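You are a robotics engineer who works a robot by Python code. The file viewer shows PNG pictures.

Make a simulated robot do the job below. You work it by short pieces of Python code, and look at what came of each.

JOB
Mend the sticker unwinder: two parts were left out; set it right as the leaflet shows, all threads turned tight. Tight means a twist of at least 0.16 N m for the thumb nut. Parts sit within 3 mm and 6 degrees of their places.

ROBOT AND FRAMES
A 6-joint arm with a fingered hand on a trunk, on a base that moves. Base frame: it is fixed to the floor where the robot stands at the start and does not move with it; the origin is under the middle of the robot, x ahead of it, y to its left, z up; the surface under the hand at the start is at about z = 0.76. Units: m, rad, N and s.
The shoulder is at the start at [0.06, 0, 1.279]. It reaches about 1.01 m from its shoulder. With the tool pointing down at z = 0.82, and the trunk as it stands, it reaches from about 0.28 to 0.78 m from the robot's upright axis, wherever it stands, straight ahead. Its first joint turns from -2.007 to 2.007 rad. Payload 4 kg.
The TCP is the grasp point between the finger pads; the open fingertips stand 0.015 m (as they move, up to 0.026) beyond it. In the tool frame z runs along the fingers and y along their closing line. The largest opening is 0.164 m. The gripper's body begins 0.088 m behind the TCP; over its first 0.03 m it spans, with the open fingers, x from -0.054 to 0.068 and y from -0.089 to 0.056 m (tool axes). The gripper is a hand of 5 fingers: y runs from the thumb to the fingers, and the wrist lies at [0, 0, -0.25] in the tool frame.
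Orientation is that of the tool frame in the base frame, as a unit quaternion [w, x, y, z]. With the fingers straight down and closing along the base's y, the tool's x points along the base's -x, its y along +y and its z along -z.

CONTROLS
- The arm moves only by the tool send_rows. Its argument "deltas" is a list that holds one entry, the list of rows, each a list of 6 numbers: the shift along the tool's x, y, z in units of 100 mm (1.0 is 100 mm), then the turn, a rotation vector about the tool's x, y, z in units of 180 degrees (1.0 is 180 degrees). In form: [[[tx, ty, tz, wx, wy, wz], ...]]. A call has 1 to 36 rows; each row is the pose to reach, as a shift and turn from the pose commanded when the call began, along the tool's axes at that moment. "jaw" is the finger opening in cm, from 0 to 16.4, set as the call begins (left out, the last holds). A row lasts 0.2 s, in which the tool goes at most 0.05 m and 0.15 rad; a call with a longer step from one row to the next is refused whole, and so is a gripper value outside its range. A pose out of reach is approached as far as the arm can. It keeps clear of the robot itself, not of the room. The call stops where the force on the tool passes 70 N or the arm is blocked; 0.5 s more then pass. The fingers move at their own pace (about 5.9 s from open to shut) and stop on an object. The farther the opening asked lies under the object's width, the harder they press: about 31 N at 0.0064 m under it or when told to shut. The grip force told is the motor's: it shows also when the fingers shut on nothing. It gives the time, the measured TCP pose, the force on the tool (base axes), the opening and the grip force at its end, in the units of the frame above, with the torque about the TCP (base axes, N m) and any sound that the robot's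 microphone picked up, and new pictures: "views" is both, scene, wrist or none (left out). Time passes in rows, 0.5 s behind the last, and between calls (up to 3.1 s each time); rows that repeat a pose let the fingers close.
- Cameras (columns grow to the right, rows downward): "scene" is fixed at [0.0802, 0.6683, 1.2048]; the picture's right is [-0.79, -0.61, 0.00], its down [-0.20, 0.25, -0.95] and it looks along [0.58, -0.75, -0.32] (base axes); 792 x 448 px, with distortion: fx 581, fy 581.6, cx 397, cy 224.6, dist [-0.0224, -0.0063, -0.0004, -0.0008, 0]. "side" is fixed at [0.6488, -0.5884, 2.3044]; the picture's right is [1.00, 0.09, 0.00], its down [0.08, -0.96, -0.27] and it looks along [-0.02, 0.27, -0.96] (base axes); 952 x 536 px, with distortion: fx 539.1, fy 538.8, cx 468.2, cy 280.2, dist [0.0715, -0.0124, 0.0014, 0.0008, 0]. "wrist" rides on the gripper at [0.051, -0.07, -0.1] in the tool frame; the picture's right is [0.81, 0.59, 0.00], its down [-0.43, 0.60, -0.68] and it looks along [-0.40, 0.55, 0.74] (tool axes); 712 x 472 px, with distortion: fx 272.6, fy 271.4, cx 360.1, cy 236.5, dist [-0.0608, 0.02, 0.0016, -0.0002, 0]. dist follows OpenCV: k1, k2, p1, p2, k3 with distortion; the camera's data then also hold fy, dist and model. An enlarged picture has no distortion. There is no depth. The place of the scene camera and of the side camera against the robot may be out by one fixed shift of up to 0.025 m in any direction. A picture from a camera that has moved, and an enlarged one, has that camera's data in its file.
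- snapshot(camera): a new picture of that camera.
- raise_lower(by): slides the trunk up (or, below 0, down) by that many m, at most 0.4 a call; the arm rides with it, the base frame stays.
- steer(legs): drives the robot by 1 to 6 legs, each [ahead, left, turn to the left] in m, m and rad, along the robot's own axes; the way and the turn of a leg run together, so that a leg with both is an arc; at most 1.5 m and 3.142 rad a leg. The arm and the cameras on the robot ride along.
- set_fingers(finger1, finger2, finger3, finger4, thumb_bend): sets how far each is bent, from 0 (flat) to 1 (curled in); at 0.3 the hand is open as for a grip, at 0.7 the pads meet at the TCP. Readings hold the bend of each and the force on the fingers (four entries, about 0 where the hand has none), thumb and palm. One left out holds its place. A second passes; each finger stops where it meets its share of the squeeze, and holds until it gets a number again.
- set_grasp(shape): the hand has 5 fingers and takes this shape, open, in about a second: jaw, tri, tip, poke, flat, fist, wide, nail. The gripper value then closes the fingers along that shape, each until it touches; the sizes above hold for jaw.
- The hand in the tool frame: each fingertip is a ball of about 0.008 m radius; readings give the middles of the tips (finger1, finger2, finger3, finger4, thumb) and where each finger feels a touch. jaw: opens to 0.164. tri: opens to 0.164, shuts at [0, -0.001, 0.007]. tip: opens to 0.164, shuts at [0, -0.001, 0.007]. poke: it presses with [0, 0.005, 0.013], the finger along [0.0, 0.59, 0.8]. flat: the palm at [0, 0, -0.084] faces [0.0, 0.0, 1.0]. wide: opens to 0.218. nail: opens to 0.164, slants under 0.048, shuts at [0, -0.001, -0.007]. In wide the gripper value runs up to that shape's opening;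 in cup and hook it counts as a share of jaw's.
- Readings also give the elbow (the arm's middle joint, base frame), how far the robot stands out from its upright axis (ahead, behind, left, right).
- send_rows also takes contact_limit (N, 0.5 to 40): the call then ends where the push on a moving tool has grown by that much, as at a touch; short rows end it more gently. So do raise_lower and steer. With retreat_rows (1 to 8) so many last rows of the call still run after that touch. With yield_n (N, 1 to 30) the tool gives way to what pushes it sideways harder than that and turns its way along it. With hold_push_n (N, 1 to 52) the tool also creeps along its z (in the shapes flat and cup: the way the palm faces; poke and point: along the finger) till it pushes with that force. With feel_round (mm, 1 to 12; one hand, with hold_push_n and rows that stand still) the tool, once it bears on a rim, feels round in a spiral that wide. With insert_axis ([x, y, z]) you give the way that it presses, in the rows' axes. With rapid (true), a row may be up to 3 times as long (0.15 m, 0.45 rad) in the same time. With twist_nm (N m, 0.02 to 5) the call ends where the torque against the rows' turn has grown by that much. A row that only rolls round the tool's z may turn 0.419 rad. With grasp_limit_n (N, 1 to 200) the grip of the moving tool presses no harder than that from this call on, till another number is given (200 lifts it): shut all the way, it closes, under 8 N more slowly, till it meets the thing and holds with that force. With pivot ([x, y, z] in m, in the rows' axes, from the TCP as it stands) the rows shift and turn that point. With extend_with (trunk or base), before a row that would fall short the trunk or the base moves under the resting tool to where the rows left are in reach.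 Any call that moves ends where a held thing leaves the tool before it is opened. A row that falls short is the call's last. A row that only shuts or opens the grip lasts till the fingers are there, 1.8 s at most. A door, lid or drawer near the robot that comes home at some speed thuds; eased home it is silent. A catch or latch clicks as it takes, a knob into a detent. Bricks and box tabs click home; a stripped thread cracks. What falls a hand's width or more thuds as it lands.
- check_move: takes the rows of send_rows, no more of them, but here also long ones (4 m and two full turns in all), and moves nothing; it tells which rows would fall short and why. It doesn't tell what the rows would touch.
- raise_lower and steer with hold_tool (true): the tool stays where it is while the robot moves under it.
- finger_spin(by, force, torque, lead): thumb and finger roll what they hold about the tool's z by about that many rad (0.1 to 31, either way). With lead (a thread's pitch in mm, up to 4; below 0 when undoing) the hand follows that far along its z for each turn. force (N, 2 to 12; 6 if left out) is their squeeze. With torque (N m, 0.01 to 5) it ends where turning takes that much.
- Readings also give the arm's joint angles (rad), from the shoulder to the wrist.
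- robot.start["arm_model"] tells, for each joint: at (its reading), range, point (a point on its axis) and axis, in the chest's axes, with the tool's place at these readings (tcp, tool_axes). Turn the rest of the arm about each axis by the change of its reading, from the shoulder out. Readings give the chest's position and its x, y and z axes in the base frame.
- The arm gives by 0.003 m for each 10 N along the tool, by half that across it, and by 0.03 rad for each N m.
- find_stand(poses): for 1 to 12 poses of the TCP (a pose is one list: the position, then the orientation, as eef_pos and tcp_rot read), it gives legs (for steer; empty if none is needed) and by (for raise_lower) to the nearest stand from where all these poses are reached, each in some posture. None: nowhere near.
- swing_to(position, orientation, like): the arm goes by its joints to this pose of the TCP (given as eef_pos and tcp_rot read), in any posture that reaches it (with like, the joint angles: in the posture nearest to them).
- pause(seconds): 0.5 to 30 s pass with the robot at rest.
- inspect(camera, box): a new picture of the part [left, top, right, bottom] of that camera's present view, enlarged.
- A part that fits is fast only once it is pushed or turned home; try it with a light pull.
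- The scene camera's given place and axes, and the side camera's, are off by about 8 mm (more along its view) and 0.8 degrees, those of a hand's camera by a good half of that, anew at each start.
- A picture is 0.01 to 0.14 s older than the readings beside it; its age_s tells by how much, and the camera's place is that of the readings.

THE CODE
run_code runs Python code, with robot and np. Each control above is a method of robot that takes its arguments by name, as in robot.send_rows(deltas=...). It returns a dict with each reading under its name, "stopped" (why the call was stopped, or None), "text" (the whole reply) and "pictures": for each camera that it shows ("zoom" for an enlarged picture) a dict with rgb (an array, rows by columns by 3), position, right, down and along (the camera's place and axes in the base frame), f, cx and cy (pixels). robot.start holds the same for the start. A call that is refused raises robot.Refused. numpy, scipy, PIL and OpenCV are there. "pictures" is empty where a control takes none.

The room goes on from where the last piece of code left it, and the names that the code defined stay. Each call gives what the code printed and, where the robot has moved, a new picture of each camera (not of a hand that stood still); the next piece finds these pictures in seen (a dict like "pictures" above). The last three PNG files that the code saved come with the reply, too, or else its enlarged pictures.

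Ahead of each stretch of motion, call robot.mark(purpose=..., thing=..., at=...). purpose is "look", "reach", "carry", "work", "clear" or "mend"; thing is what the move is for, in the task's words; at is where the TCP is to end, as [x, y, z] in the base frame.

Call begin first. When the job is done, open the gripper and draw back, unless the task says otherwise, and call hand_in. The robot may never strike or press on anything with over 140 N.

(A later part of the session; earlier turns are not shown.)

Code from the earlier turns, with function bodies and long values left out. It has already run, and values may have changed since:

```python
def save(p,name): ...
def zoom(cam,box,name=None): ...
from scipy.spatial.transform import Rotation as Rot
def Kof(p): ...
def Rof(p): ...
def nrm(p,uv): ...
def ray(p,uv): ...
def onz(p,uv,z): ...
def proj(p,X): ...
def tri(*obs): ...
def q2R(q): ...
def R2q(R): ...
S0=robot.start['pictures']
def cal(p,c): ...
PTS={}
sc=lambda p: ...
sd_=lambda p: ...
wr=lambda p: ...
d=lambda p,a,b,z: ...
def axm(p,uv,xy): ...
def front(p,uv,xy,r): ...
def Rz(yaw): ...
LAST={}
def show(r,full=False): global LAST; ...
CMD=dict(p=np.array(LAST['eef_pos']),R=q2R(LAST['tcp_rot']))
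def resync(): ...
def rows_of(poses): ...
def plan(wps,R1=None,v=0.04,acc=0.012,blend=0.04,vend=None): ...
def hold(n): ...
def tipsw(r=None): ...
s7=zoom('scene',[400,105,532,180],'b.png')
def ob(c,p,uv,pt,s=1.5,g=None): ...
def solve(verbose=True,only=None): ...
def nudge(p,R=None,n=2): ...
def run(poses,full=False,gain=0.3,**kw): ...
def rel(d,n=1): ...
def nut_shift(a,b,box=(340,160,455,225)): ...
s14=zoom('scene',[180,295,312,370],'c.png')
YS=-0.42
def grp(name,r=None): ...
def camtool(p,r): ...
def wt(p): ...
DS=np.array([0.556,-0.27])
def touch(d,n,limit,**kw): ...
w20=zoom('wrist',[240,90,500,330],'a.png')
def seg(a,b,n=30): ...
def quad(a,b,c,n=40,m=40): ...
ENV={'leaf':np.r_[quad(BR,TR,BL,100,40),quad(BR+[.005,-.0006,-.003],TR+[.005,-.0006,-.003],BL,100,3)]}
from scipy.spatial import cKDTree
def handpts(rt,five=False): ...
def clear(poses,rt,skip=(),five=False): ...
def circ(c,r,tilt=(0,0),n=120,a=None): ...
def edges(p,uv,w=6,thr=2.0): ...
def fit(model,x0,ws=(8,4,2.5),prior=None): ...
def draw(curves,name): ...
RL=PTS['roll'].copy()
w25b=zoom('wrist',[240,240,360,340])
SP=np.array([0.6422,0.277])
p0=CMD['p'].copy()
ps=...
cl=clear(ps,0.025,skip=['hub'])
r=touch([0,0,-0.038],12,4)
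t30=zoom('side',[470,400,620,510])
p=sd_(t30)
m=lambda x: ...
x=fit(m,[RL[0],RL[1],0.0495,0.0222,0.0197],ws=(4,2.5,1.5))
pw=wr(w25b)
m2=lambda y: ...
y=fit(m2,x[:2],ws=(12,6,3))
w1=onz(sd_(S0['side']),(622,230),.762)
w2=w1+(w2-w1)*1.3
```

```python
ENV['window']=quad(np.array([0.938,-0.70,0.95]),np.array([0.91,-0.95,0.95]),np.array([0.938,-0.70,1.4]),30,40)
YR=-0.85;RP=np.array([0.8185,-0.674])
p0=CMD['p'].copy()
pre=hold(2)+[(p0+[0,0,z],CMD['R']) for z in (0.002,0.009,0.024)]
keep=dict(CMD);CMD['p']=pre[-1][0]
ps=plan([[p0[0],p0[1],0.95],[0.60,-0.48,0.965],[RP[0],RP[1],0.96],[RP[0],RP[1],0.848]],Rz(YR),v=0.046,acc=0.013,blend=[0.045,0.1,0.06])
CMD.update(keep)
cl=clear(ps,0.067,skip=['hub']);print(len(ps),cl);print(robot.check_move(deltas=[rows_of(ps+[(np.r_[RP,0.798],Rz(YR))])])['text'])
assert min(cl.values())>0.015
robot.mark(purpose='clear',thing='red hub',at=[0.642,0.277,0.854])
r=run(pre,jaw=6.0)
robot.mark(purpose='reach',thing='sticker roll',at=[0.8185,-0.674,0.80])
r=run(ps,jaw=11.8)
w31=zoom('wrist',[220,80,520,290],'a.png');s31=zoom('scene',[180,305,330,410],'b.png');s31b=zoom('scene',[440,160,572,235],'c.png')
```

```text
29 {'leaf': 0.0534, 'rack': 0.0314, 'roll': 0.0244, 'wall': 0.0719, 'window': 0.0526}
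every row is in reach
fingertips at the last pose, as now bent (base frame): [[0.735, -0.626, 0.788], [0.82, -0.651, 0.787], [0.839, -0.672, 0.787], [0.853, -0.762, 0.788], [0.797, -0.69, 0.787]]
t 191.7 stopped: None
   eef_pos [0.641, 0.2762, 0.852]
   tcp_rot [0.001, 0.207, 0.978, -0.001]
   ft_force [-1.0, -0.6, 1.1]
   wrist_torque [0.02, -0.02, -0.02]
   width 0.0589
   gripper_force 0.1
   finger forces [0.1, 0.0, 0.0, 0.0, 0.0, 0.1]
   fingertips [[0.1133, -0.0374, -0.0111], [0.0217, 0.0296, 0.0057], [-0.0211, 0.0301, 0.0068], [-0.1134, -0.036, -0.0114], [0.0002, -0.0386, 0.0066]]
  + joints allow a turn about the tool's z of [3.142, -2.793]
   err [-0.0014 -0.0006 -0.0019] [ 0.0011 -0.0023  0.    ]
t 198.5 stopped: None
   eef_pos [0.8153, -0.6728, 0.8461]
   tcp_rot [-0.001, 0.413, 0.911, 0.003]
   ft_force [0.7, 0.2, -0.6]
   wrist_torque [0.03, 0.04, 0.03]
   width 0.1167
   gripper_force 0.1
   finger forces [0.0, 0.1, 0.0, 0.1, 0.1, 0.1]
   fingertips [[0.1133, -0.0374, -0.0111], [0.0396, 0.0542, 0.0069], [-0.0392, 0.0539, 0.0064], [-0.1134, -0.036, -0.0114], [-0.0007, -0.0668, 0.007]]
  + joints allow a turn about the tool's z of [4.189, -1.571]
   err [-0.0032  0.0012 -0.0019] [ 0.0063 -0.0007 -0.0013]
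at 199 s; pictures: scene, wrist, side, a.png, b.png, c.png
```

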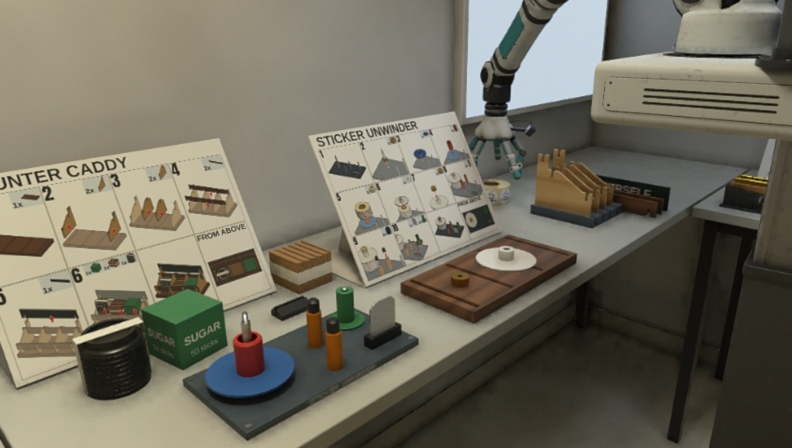

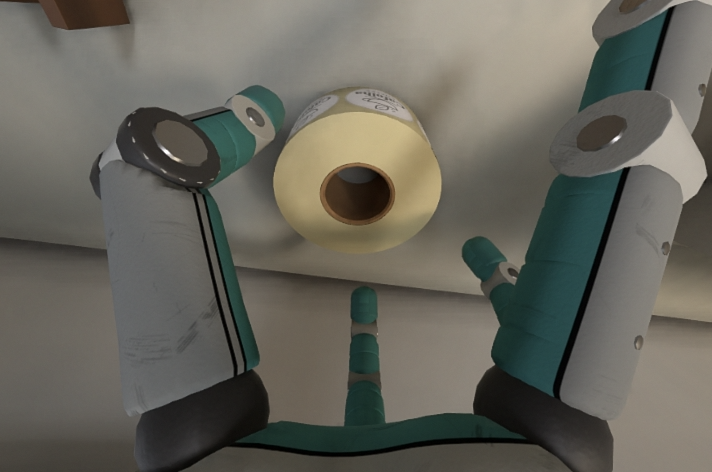

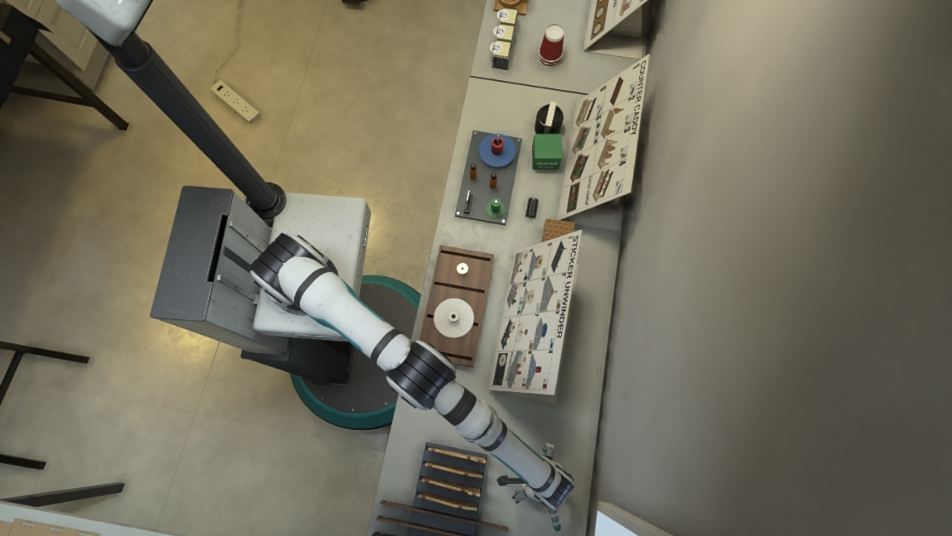

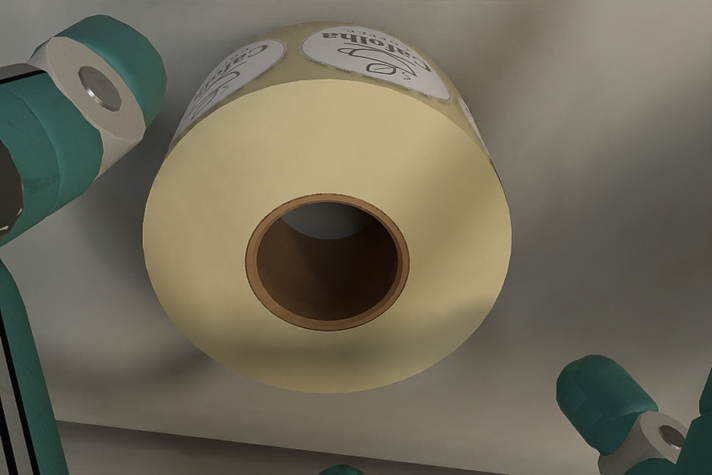

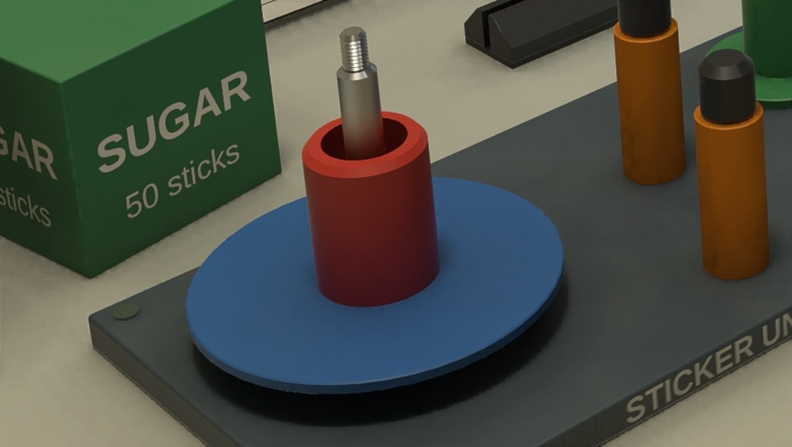

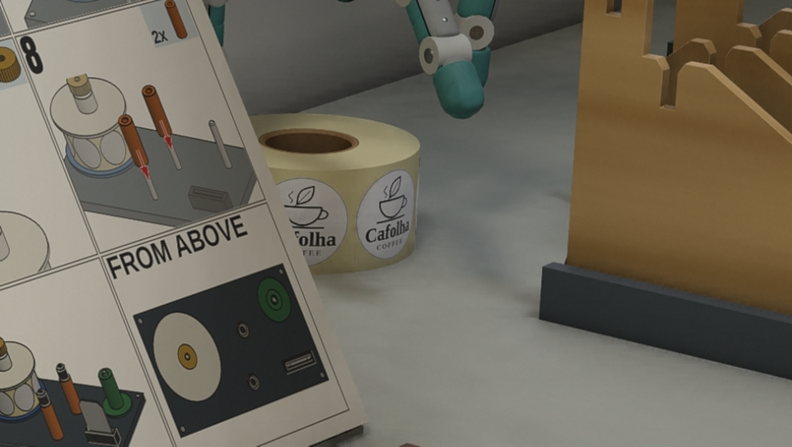

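```python
pt=wt(w31)
c0=onz(pt,(328,265),0.037)
m=lambda x:[(pt,circ(x[:3],0.0498)),(pt,circ(x[:3],x[3]))]
x=fit(m,[*c0,0.0227],ws=(8,4,2));draw(m(x),'c.png')
d=q2R(LAST['tcp_rot'])@x[:3];print('roll top from TCP',d,d+LAST['eef_pos'])
assert np.linalg.norm(d[:2])<0.012
p0=CMD['p'].copy();dz=0.799-0.8465
Rn=Rot.from_rotvec([-0.005,0.0005,0]).as_matrix()@CMD['R']
r=run(plan([p0+[d[0],d[1],-0.015],p0+[d[0],d[1],dz]],Rn,v=0.016,acc=0.006,blend=0.008))
if not r['stopped'] and max(r['finger forces'])<0.5: r=run(hold(6),jaw=8.5,grasp_limit_n=20)
w32=zoom('wrist',[220,120,520,350],'a.png');s32=zoom('scene',[440,160,572,235],'b.png')
```

```text
fit n 239 inliers 239 [-0.0064  0.0015  0.0382  0.0227]
roll top from TCP [ 0.0054 -0.0036 -0.0382] [ 0.8207 -0.6764  0.8079]
t 199.9 stopped: None
   eef_pos [0.8215, -0.6776, 0.7961]
   tcp_rot [0.001, 0.414, 0.91, 0.002]
   ft_force [0.0, 0.7, -0.9]
   wrist_torque [0.01, 0.0, -0.04]
   width 0.1167
   gripper_force 0.0
   finger forces [0.0, 0.0, 0.1, 0.0, 0.0, 0.0]
   fingertips [[0.1133, -0.0374, -0.0111], [0.0396, 0.0542, 0.0069], [-0.0392, 0.0539, 0.0064], [-0.1134, -0.036, -0.0114], [-0.0007, -0.0668, 0.007]]
  + joints allow a turn about the tool's z of [4.189, -1.571]
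   err [-0.0014 -0.0004 -0.0038] [ 0.0059 -0.0038 -0.0035]
t 202.5 stopped: None
   eef_pos [0.8215, -0.6777, 0.796]
   tcp_rot [0.001, 0.414, 0.91, 0.003]
   ft_force [-0.3, -0.2, -0.2]
   wrist_torque [-0.01, 0.01, -0.01]
   width 0.0926
   gripper_force 19.5
   finger forces [0.1, 12.0, 11.1, 0.0, 19.6, 0.0]
   fingertips [[0.0905, -0.0295, 0.0039], [0.0309, 0.0437, 0.0066], [-0.0295, 0.0425, 0.0069], [-0.0965, -0.0311, 0.0027], [-0.0003, -0.0559, 0.0065]]
  + mean force [-0.04, -0.23, -0.11]
  + touch [None, [0.028, 0.0395, 0.0061], [-0.0272, 0.0383, 0.0066], None, [0.0003, -0.0508, 0.0061]]
  + joints allow a turn about the tool's z of [4.189, -1.571]
   err [-0.001  -0.0004 -0.0028] [ 0.006  -0.0035 -0.0025]
at 203 s; pictures: scene, wrist, side, c.png, a.png, b.png
```

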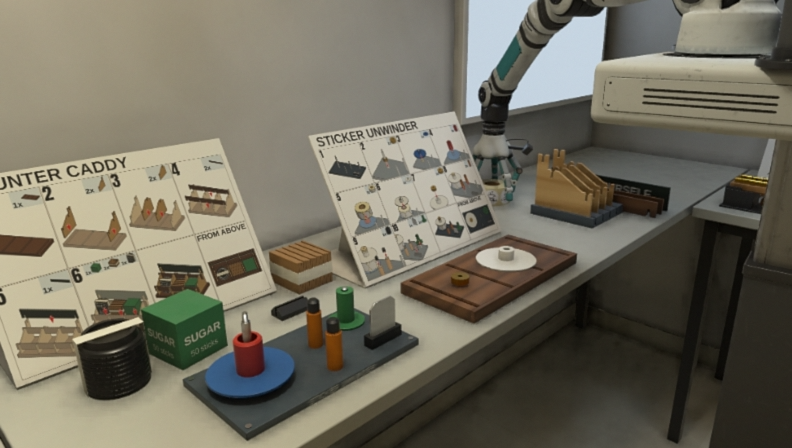

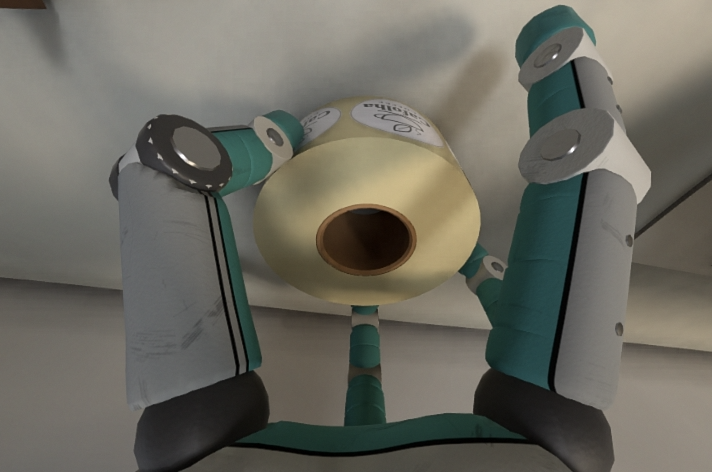

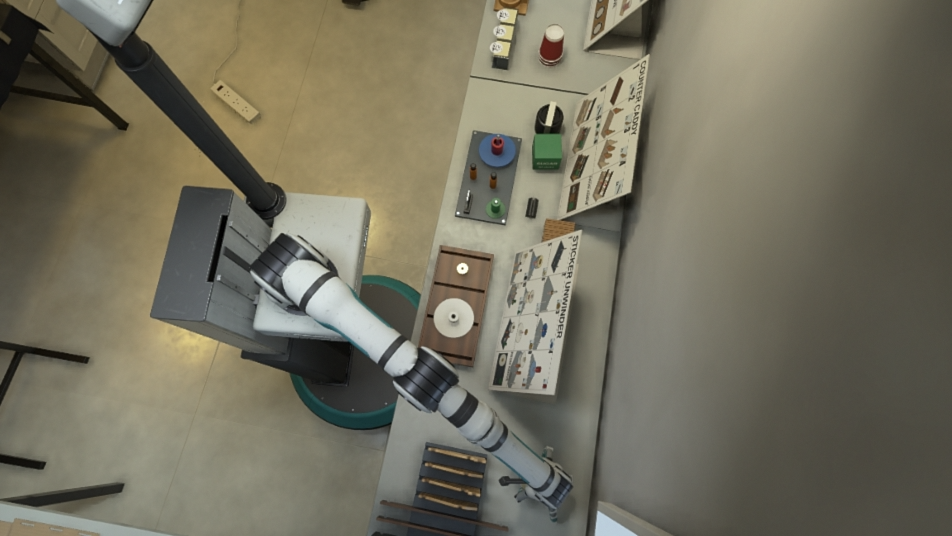

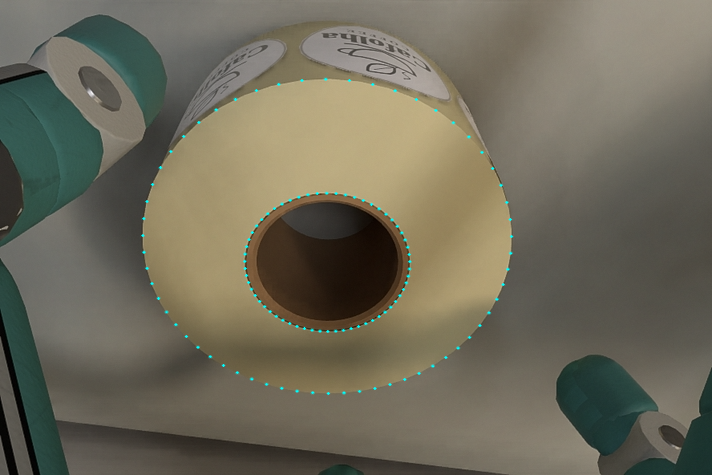

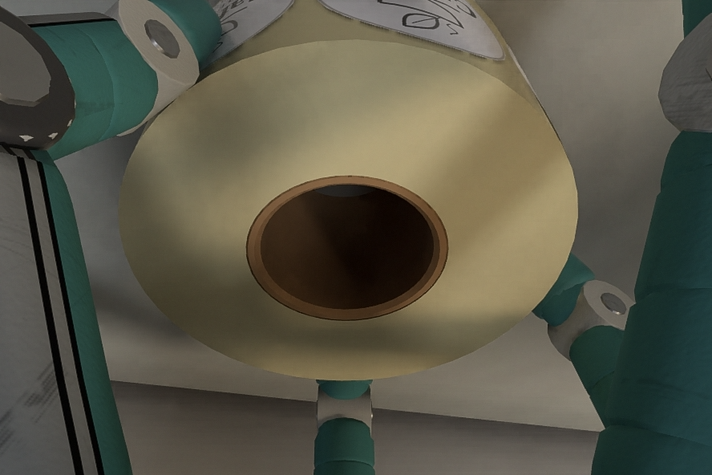

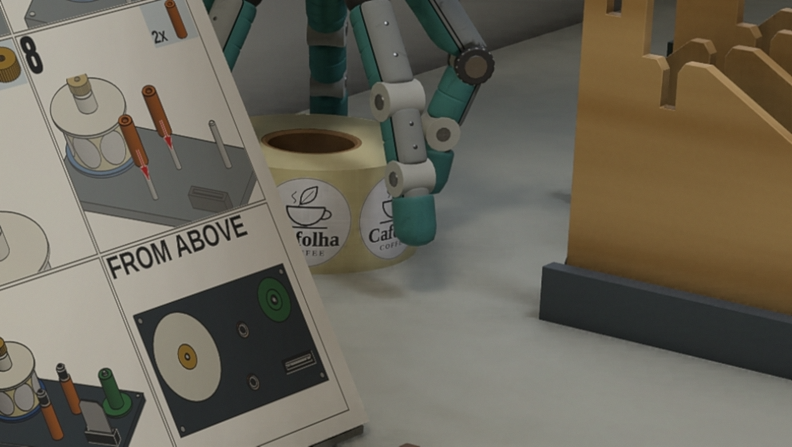

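```python
def rollfit(w,x0=None,name=None):
    pt=wt(w)
    m=lambda x:[(pt,circ(x[:3],0.0498,x[3:5])),(pt,circ(x[:3],0.0227,x[3:5]))]
    x=fit(m,[0,0,-0.012,0,0] if x0 is None else x0,ws=(10,6,3,2),prior=[.01,.01,.01,.03,.03])
    if name: draw(m(x),name)
    return x
xr0=rollfit(w32)
p0=CMD['p'].copy()
ps=plan([[p0[0],p0[1],0.98],[0.60,-0.47,0.98],[SP[0],SP[1],0.965],[SP[0],SP[1],0.89]],Rz(YS),v=0.044,acc=0.009,blend=[0.07,0.1,0.035])
cl=clear(ps,0.056,skip=['hub','roll']);print(len(ps),cl)
t=cKDTree(np.r_[ENV['rack'],ENV['leaf']]);print('roll clearance',min(t.query(circ(p-[0,0,0.036],0.05))[0].min() for p,R in ps))
print(robot.check_move(deltas=[rows_of(ps)])['text'])
assert min(cl.values())>0.015
robot.mark(purpose='carry',thing='sticker roll',at=[0.642,0.277,0.825])
r=run(ps)
w33=zoom('wrist',[220,120,520,350]);xr=rollfit(w33,xr0,'a.png');s33=zoom('scene',[175,285,325,400],'b.png');print(CMD['p'])
```

```text
fit n 242 inliers 241 [ 0.0017 -0.0019 -0.0106  0.0052  0.0007]
33 {'leaf': 0.0626, 'rack': 0.0391, 'wall': 0.0732, 'window': 0.047}
roll clearance 0.03959435637433385
every row is in reach
fingertips at the last pose, as now bent (base frame): [[0.547, 0.288, 0.883], [0.632, 0.33, 0.881], [0.687, 0.303, 0.88], [0.717, 0.209, 0.885], [0.619, 0.226, 0.881]]
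t 210.2 stopped: None
   eef_pos [0.6428, 0.2769, 0.887]
   tcp_rot [-0.002, 0.209, 0.978, -0.001]
   ft_force [-0.4, -0.3, -3.4]
   wrist_torque [-0.01, -0.01, -0.03]
   width 0.0922
   gripper_force 20.2
   finger forces [0.0, 12.6, 12.4, 0.0, 19.2, 0.0]
   fingertips [[0.0887, -0.0287, 0.0049], [0.0309, 0.0437, 0.0066], [-0.0295, 0.0425, 0.0069], [-0.0965, -0.0311, 0.0027], [-0.0001, -0.0549, 0.0069]]
  + touch [None, [0.0284, 0.0398, 0.006], [-0.0258, 0.0385, 0.0069], None, [0.0, -0.0507, 0.0061]]
  + joints allow a turn about the tool's z of [3.142, -2.793]
   err [ 0.0006 -0.0001 -0.003 ] [-0.0011  0.0043 -0.0011]
fit n 242 inliers 239 [ 0.0018 -0.0015 -0.0105  0.0053 -0.0056]
[0.6424 0.277  0.8891]
at 210 s; pictures: scene, wrist, side, a.png, b.png
```

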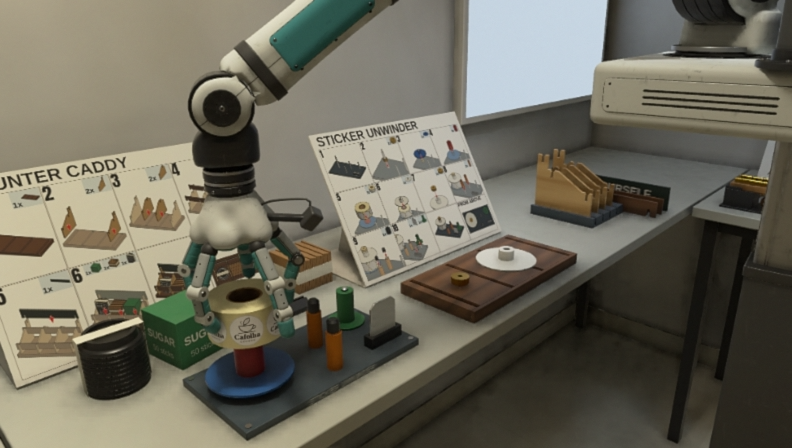

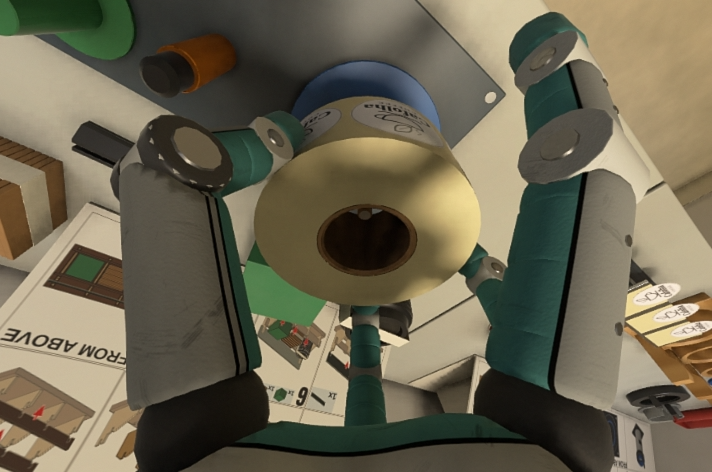

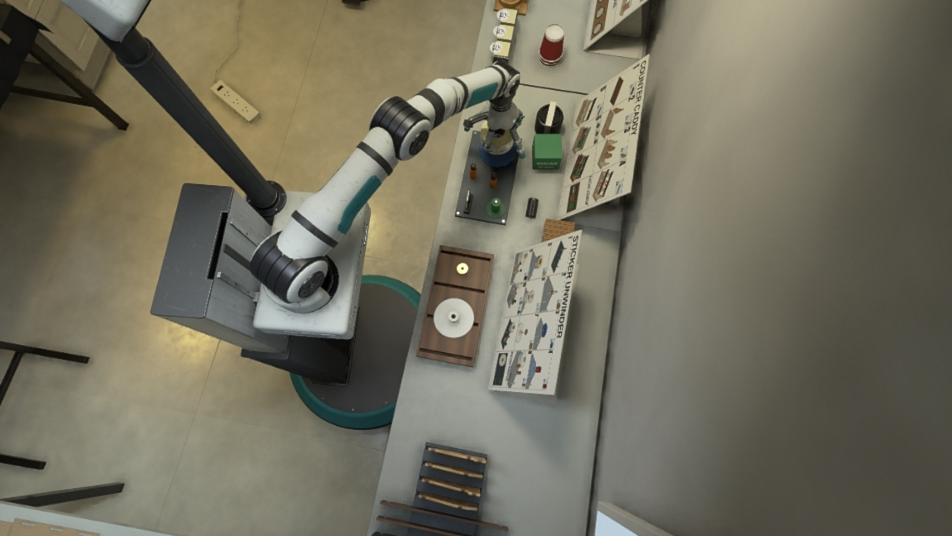

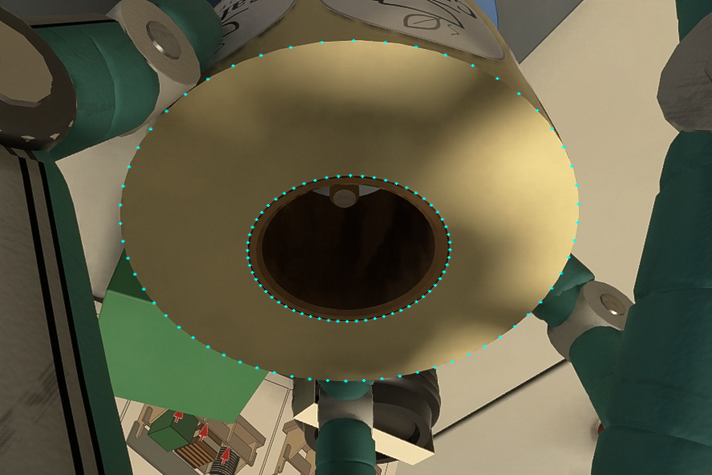

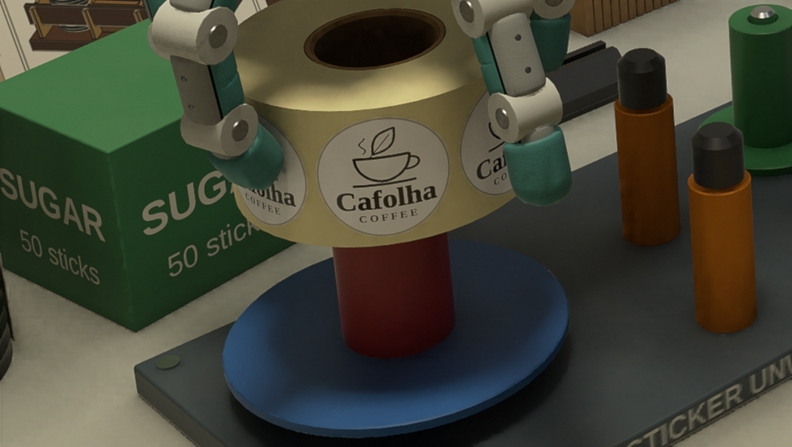

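```python
Rt=q2R(LAST['tcp_rot']);pe=np.array(LAST['eef_pos'])
st_t=onz(wt(w33),(344,198.5),0.0155);print('stud in tool',st_t,'roll - stud (base)',Rt@(xr[:3]-st_t))
ps_=sc(s33);rc_=pe+Rt@xr[:3]
m=lambda x:[(ps_,circ([x[0],x[1],rc_[2]],0.0227))]
y=fit(m,rc_[:2],ws=(8,4,2));draw(m(y),'a.png')
p2=sc(s31)
m2=lambda x:[(p2,circ([x[0],x[1],0.8362],0.0131)),(p2,circ([x[0],x[1],0.8362],0.0169))]
h=fit(m2,SP,ws=(4,3,2));draw(m2(h),'b.png')
ls=np.array([-(SP-ps_['position'][:2])[1],(SP-ps_['position'][:2])[0]]);ls/=np.linalg.norm(ls)
stud_s=onz(sc(s14),(387,102),0.8716)
print('scene lateral dir',ls,'roll-hub',(y-h)@ls,'hub-stud',(h-stud_s[:2])@ls,'roll wrist est',rc_)
v=(Rt@np.array([-0.051,0.07,0]))[:2];lw=np.array([-v[1],v[0]])/np.linalg.norm(v)
e=np.linalg.solve(np.array([ls,lw]),[(y-h)@ls,(Rt@(xr[:3]-st_t))[:2]@lw]);print('offset',e)
```

```text
stud in tool [-0.0009  0.001   0.0155] roll - stud (base) [-0.0034 -0.0012  0.026 ]
fit n 120 inliers 118 [0.6382 0.277 ]
fit n 61 inliers 46 [0.6435 0.2761]
scene lateral dir [0.5721 0.8202] roll-hub -0.0022943597768357643 hub-stud 3.224314770352098e-05 roll wrist est [0.6406 0.2763 0.8975]
offset [-0.0028 -0.0009]
at 210 s; pictures: a.png, b.png
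```

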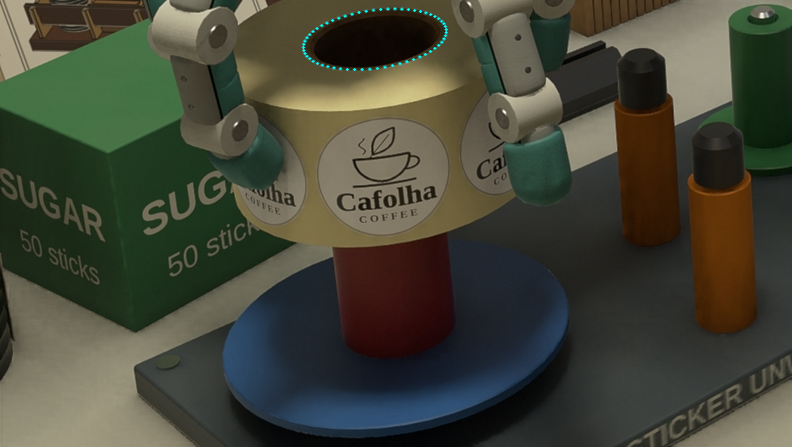

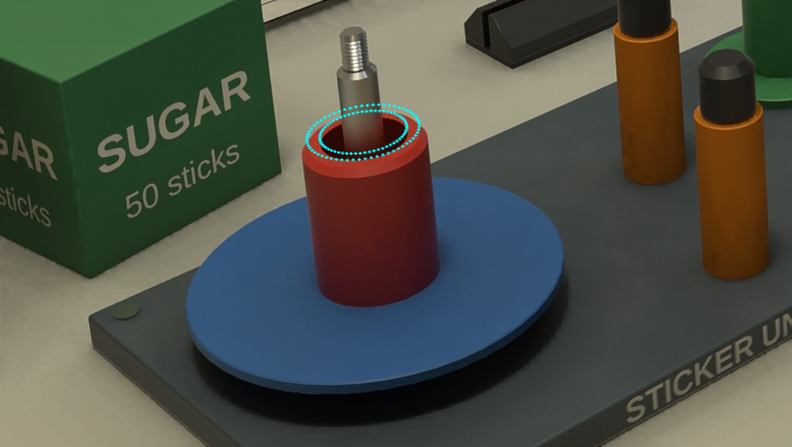

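```python
p0=CMD['p'].copy();R0=CMD['R'].copy();sh=np.array([0.0024,0.0007,0])
ps=[(p0+sh*min(1,(i+1)/2)+[0,0,-0.069*(i+1)/16],R0) for i in range(16)]
r=run(ps,contact_limit=7)
if r['stopped']: CMD['p']=p0+sh;CMD['p'][2]=r['eef_pos'][2];CMD['R']=R0
w34=zoom('wrist',[220,60,520,350],'a.png');s34=zoom('scene',[175,300,325,415],'b.png');print(CMD['p'])
```

```text
t 214.1 stopped: stopped in row 16: the force on the tool changed by as much as was asked; the commanded pose now lies on the row's line, as far along as the tool got
   eef_pos [0.6454, 0.2787, 0.8245]
   tcp_rot [-0.002, 0.209, 0.978, -0.001]
   ft_force [0.6, -0.1, 0.0]
   wrist_torque [0.05, -0.01, -0.03]
   width 0.0921
   gripper_force 20.1
   finger forces [0.0, 13.2, 13.0, 0.0, 19.1, 0.0]
   fingertips [[0.0887, -0.0287, 0.0049], [0.0309, 0.0437, 0.0066], [-0.0292, 0.0435, 0.0071], [-0.0965, -0.0311, 0.0027], [-0.0001, -0.0549, 0.0069]]
  + touch [None, [0.0288, 0.0397, 0.0061], [-0.0264, 0.039, 0.0071], None, [-0.0001, -0.051, 0.006]]
  + joints allow a turn about the tool's z of [3.142, -2.793]
  + stopped in row 16 the force on the tool changed by as much as was asked; the commanded pose now lies on the row's line, as far along as the tool got
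[0.6448 0.2777 0.8245]
at 214 s; pictures: scene, wrist, side, a.png, b.png
```

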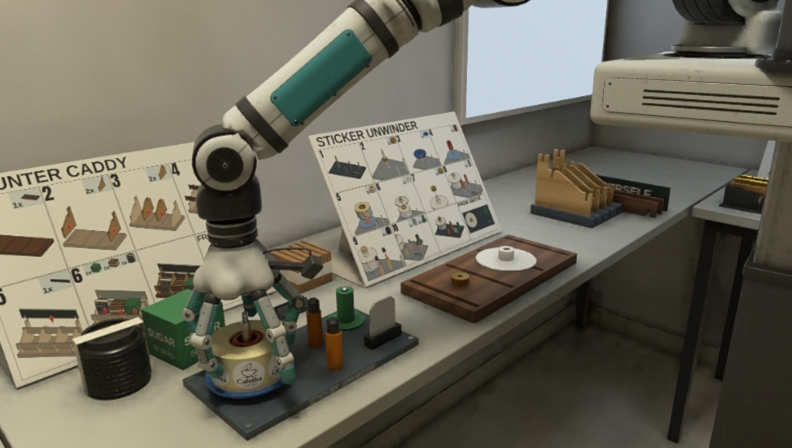

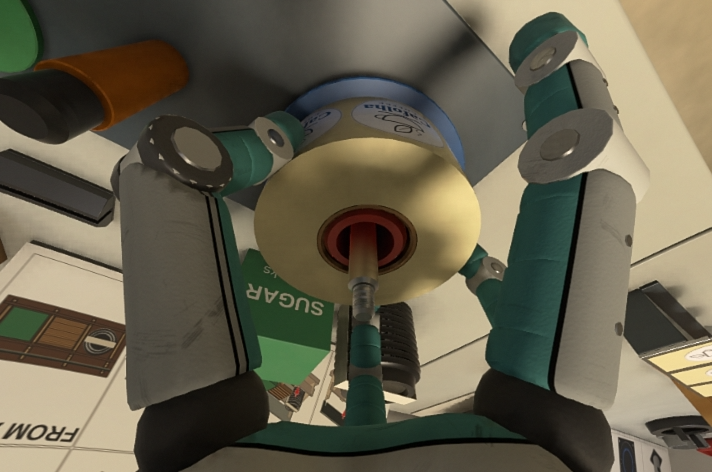

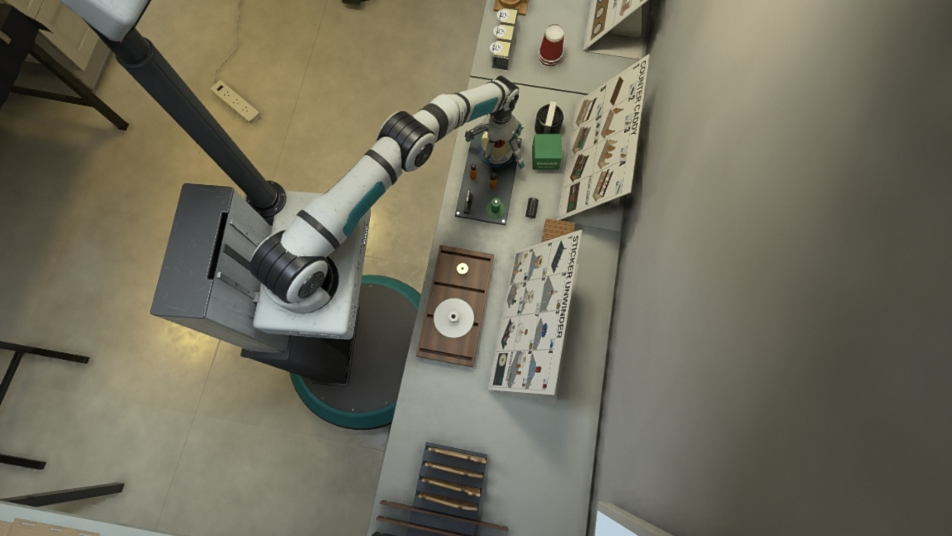

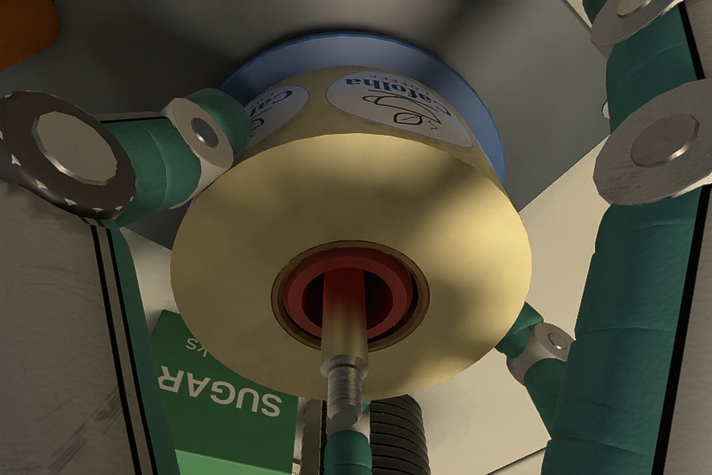

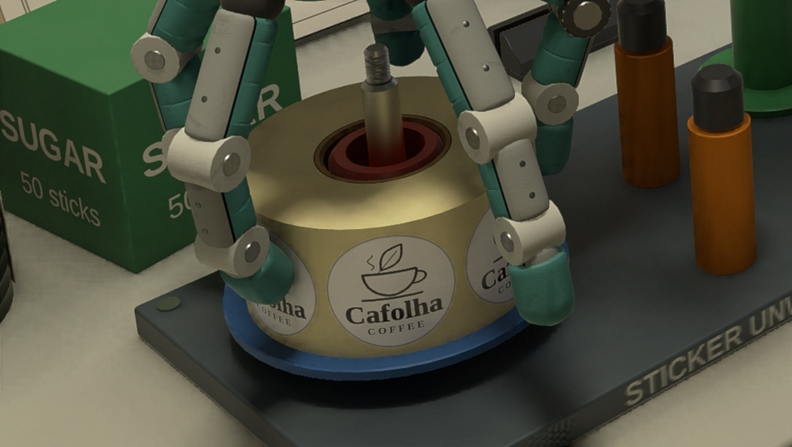

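```python
p0=CMD['p'].copy()
pre=hold(2)+[(p0+[0,0,z],CMD['R']) for z in (0.001,0.006,0.018,0.036)]
robot.mark(purpose='clear',thing='sticker roll',at=[0.645,0.278,0.86])
r=run(pre,jaw=11.2)
p0=CMD['p'].copy()
robot.mark(purpose='reach',thing='white top disc',at=[0.556,-0.27,0.806])
ps=plan([[p0[0],p0[1],0.93],[DS[0],DS[1],0.90],[DS[0],DS[1],0.84]],Rz(YS),v=0.044,blend=[0.028,0.05])
r=run(ps,jaw=4.6)
w35=zoom('wrist',[240,70,500,300],'a.png');s35=zoom('scene',[175,300,325,415],'b.png');t35=zoom('side',[455,120,545,180],'c.png');print(CMD['p'])
```

```text
t 216.8 stopped: None
   eef_pos [0.6437, 0.2779, 0.862]
   tcp_rot [-0.002, 0.209, 0.978, -0.001]
   ft_force [-0.3, -0.6, -0.3]
   wrist_torque [0.04, 0.02, 0.0]
   width 0.1129
   gripper_force 0.0
   finger forces [0.1, 0.1, 0.0, 0.0, 0.1, 0.1]
   fingertips [[0.1078, -0.0351, -0.0078], [0.0372, 0.0521, 0.0076], [-0.0366, 0.0517, 0.007], [-0.1129, -0.0358, -0.0103], [-0.0001, -0.064, 0.0069]]
  + joints allow a turn about the tool's z of [3.142, -2.793]
   err [-0.0011  0.0002  0.0015] [-0.0008  0.003  -0.0007]
t 221.5 stopped: None
   eef_pos [0.5564, -0.2691, 0.8401]
   tcp_rot [0.0, 0.208, 0.978, 0.001]
   ft_force [0.7, 0.5, -0.2]
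   wrist_torque [0.03, 0.03, 0.04]
   width 0.0456
   gripper_force 0.1
   finger forces [0.0, 0.0, 0.0, 0.0, 0.0, 0.0]
   fingertips [[0.1131, -0.0368, -0.0108], [0.0175, 0.0254, 0.0066], [-0.0187, 0.0241, 0.0073], [-0.1135, -0.0375, -0.0109], [-0.0001, -0.0304, 0.0069]]
  + joints allow a turn about the tool's z of [4.712, -2.443]
   err [0.0004 0.0009 0.0001] [ 0.002  -0.0004  0.0009]
[ 0.5561 -0.2697  0.84  ]
at 221 s; pictures: scene, wrist, side, a.png, b.png, c.png
```

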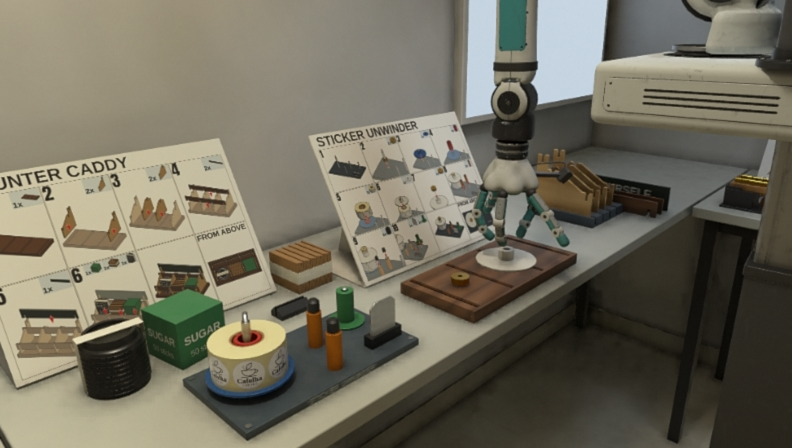

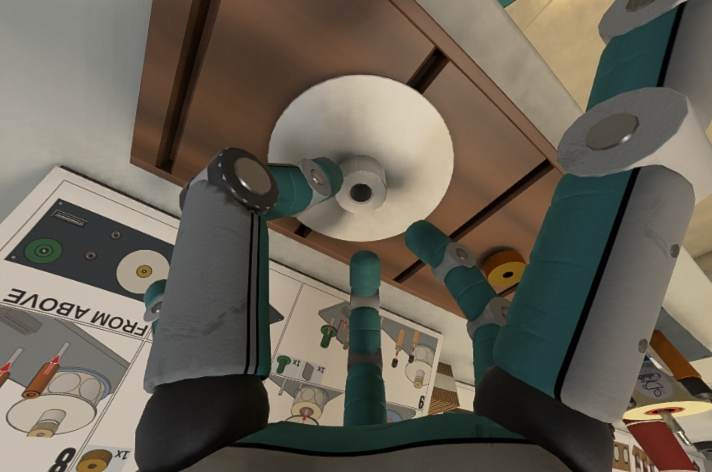

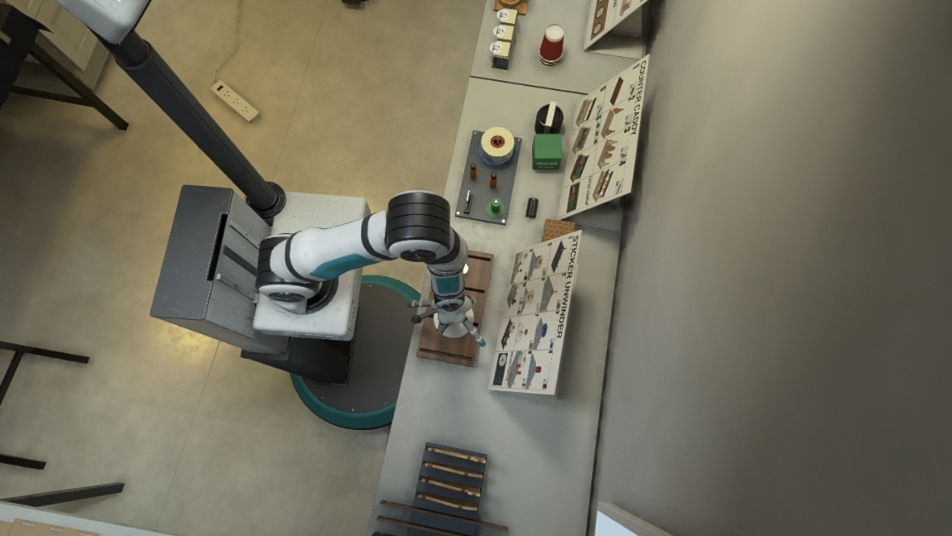

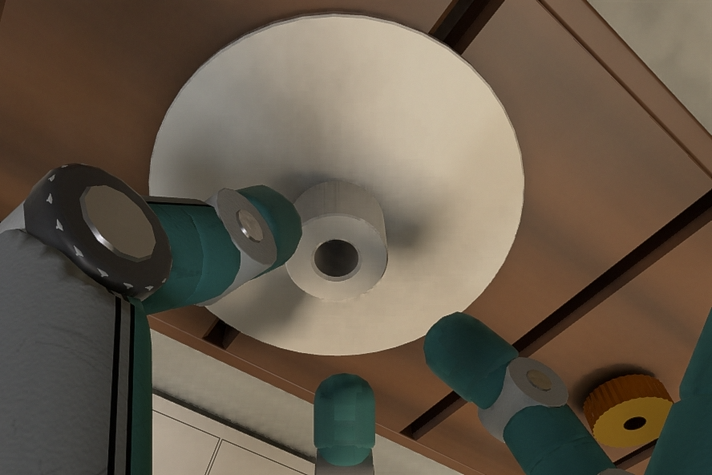

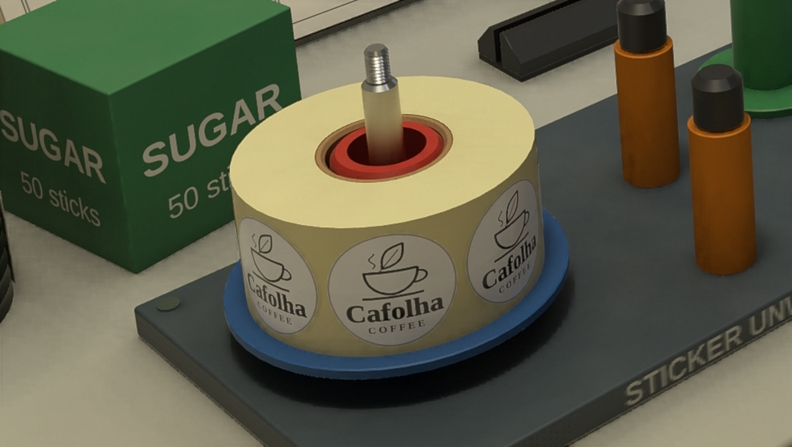

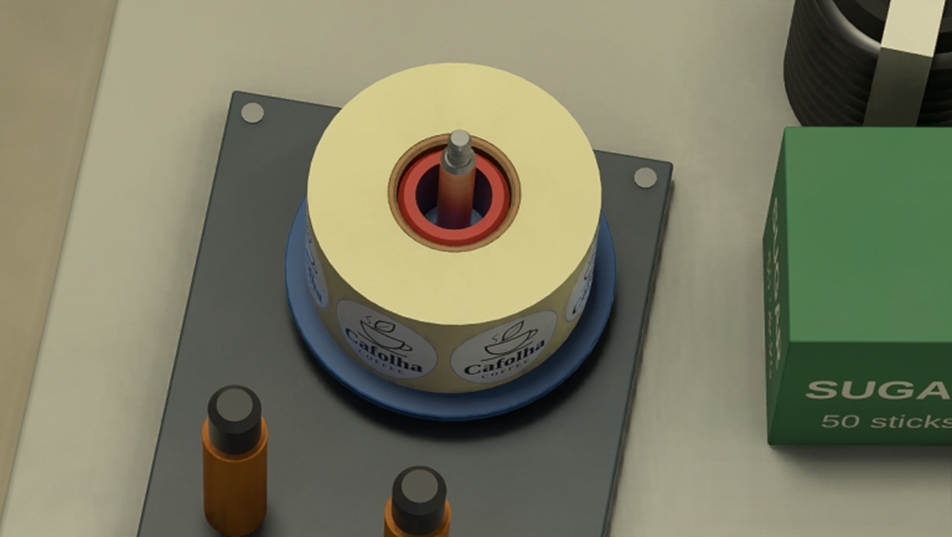

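```python
def discfit(w,uv,z,name=None,RD=0.057):
    pt=wt(w)
    def m(x):
        ax=Rot.from_rotvec([x[3],x[4],0]).as_matrix()[:,2]
        return [(pt,circ(x[:3],x[5],x[3:5])),(pt,circ(x[:3]+ax*x[6],RD,x[3:5]))]
    x=fit(m,[*onz(pt,uv,z),0,0,0.0148,0.017],ws=(8,5,3,2),prior=[.01,.01,.01,.05,.05,.0005,.001])
    if name: draw(m(x),name)
    return x
xd_held=discfit(w20,(342,289),0.0,'c.png')
xd=discfit(w35,(337,259),0.035)
d=q2R(LAST['tcp_rot'])@(xd[:3]-xd_held[:3]);print('move',d)
assert np.linalg.norm(d[:2])<0.004 and abs(d[2]+0.034)<0.004
r=run(plan([CMD['p']+d+[0,0,0.0005]],None,v=0.014,acc=0.006))
if not r['stopped']: r=run(hold(5),jaw=2.0,grasp_limit_n=10)
w36=zoom('wrist',[240,90,500,330]);xd2=discfit(w36,(342,289),0.0,'a.png')
```

```text
fit n 206 inliers 197 [-0.0006 -0.0009 -0.0028 -0.0024 -0.0015  0.0143  0.0203]
fit n 197 inliers 189 [-0.0011 -0.0025  0.0322  0.0033 -0.0016  0.0147  0.0197]
move [-0.0001 -0.0016 -0.035 ]
t 222.6 stopped: None
   eef_pos [0.5559, -0.2717, 0.8069]
   tcp_rot [0.0, 0.208, 0.978, 0.002]
   ft_force [0.0, 0.4, 0.3]
   wrist_torque [0.0, 0.03, -0.01]
   width 0.0456
   gripper_force 0.1
   finger forces [0.0, 0.1, 0.1, 0.0, 0.0, 0.0]
   fingertips [[0.1131, -0.0368, -0.0108], [0.0175, 0.0254, 0.0066], [-0.0187, 0.0241, 0.0073], [-0.1135, -0.0375, -0.0109], [-0.0001, -0.0304, 0.0069]]
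  + joints allow a turn about the tool's z of [4.014, -2.094]
   err [-0.0001 -0.0004  0.0014] [ 0.0033 -0.0007  0.0006]
t 224.7 stopped: None
   eef_pos [0.5558, -0.2716, 0.8069]
   tcp_rot [0.0, 0.208, 0.978, 0.002]
   ft_force [-0.1, 0.1, 0.0]
   wrist_torque [0.02, -0.01, -0.01]
   width 0.0276
   gripper_force 7.1
   finger forces [0.0, 3.1, 3.4, 0.1, 5.4, 0.0]
   fingertips [[0.0977, -0.0316, 0.0013], [0.0116, 0.0176, 0.0071], [-0.0138, 0.0176, 0.0059], [-0.0926, -0.0298, 0.0043], [0.0003, -0.0201, 0.0063]]
  + mean force [-0.02, -0.02, 0.2]
  + touch [None, [0.0092, 0.011, 0.0068], [-0.0108, 0.012, 0.0062], None, [0.0002, -0.0143, 0.0066]]
  + joints allow a turn about the tool's z of [4.014, -2.094]
   err [-0.0002 -0.0001  0.001 ] [ 0.0023 -0.0005  0.0004]
fit n 206 inliers 196 [-0.0008 -0.0008 -0.0018  0.0052 -0.0018  0.0143  0.0201]
at 225 s; pictures: scene, wrist, side, c.png, a.png
```

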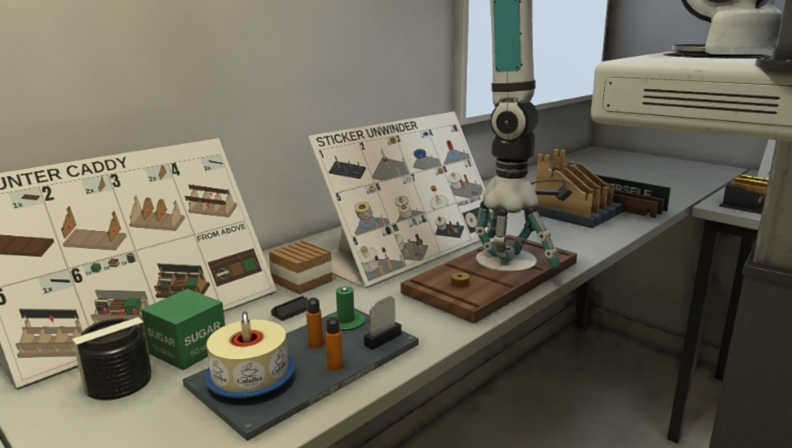

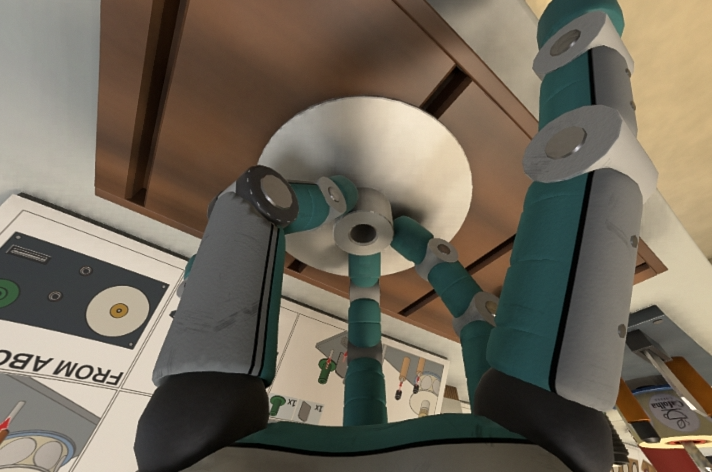

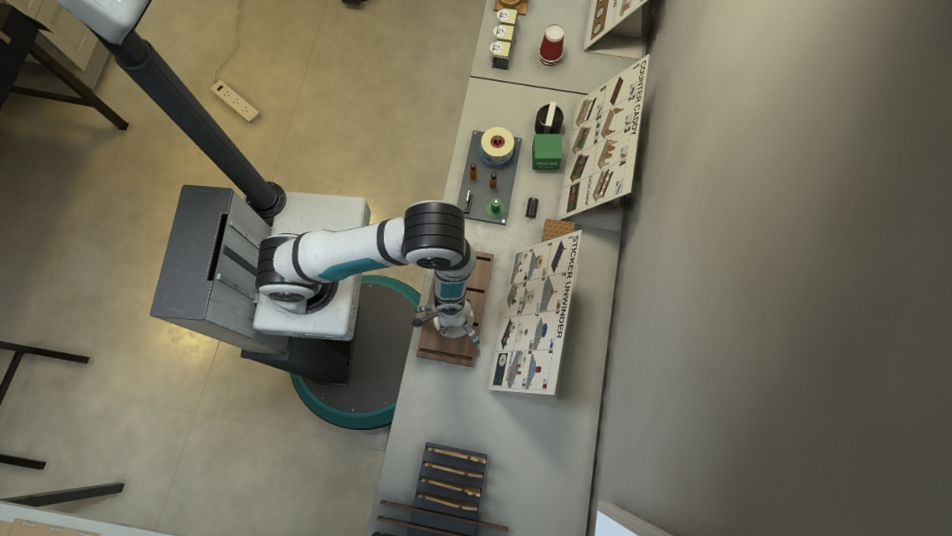

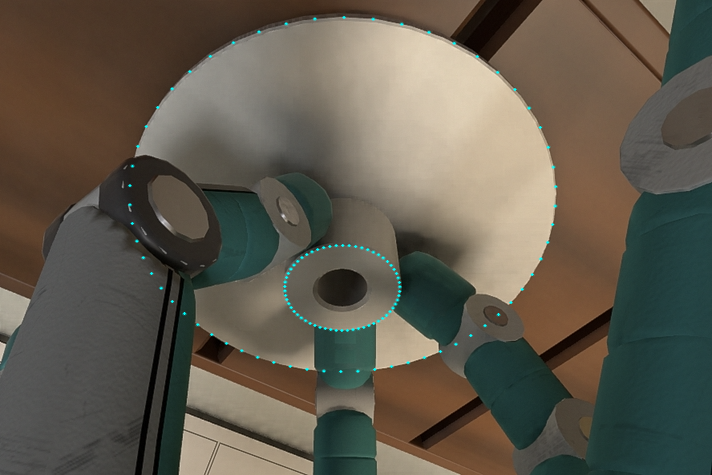

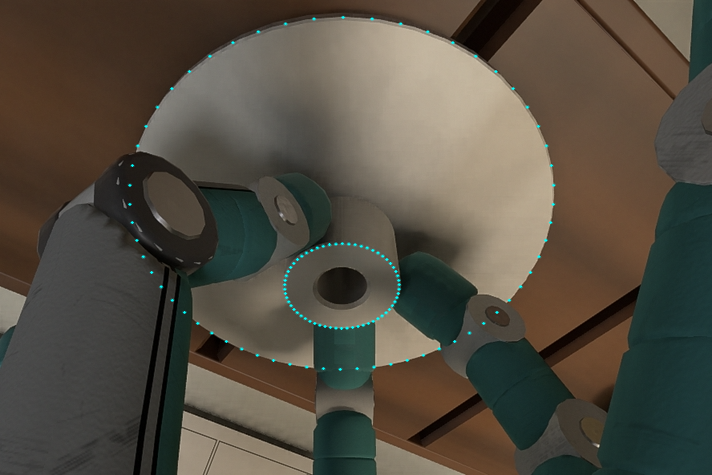

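```python
p0=CMD['p'].copy()
robot.mark(purpose='carry',thing='white top disc',at=[0.642,0.277,0.858])
ps=plan([[p0[0],p0[1],0.915],[SP[0],SP[1],0.94],[SP[0],SP[1],0.903]],Rz(YS),v=0.042,acc=0.01,blend=[0.06,0.03])
print(len(ps));r=run(ps)
w37=zoom('wrist',[240,90,500,330]);xd3=discfit(w37,(342,289),0.0)
w37b=zoom('wrist',[420,55,540,135],'a.png');s37=zoom('scene',[175,270,325,385],'b.png');print(CMD['p'])
print(proj(wr(w37b),PTS['A']))
```

```text
20
t 229.7 stopped: None
   eef_pos [0.6421, 0.277, 0.9028]
   tcp_rot [0.0, 0.208, 0.978, 0.002]
   ft_force [0.1, -0.1, 0.2]
   wrist_torque [-0.01, 0.04, 0.0]
   width 0.0282
   gripper_force 10.3
   finger forces [0.0, 4.7, 4.3, 0.0, 7.4, 0.0]
   fingertips [[0.0887, -0.0289, 0.0053], [0.0101, 0.0159, 0.0046], [-0.0138, 0.0176, 0.0059], [-0.0893, -0.029, 0.0052], [0.0003, -0.0201, 0.0063]]
  + touch [None, [0.0081, 0.011, 0.004], [-0.0096, 0.013, 0.0063], None, [-0.001, -0.0148, 0.006]]
  + joints allow a turn about the tool's z of [3.142, -2.793]
   err [-0.0001  0.     -0.0002] [ 0.0039 -0.0008  0.0009]
fit n 194 inliers 180 [-0.001  -0.001  -0.0022 -0.006   0.0075  0.0144  0.0201]
[0.6422 0.277  0.9029]
[[355.1989 218.2503]]
at 230 s; pictures: scene, wrist, side, a.png, b.png
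```

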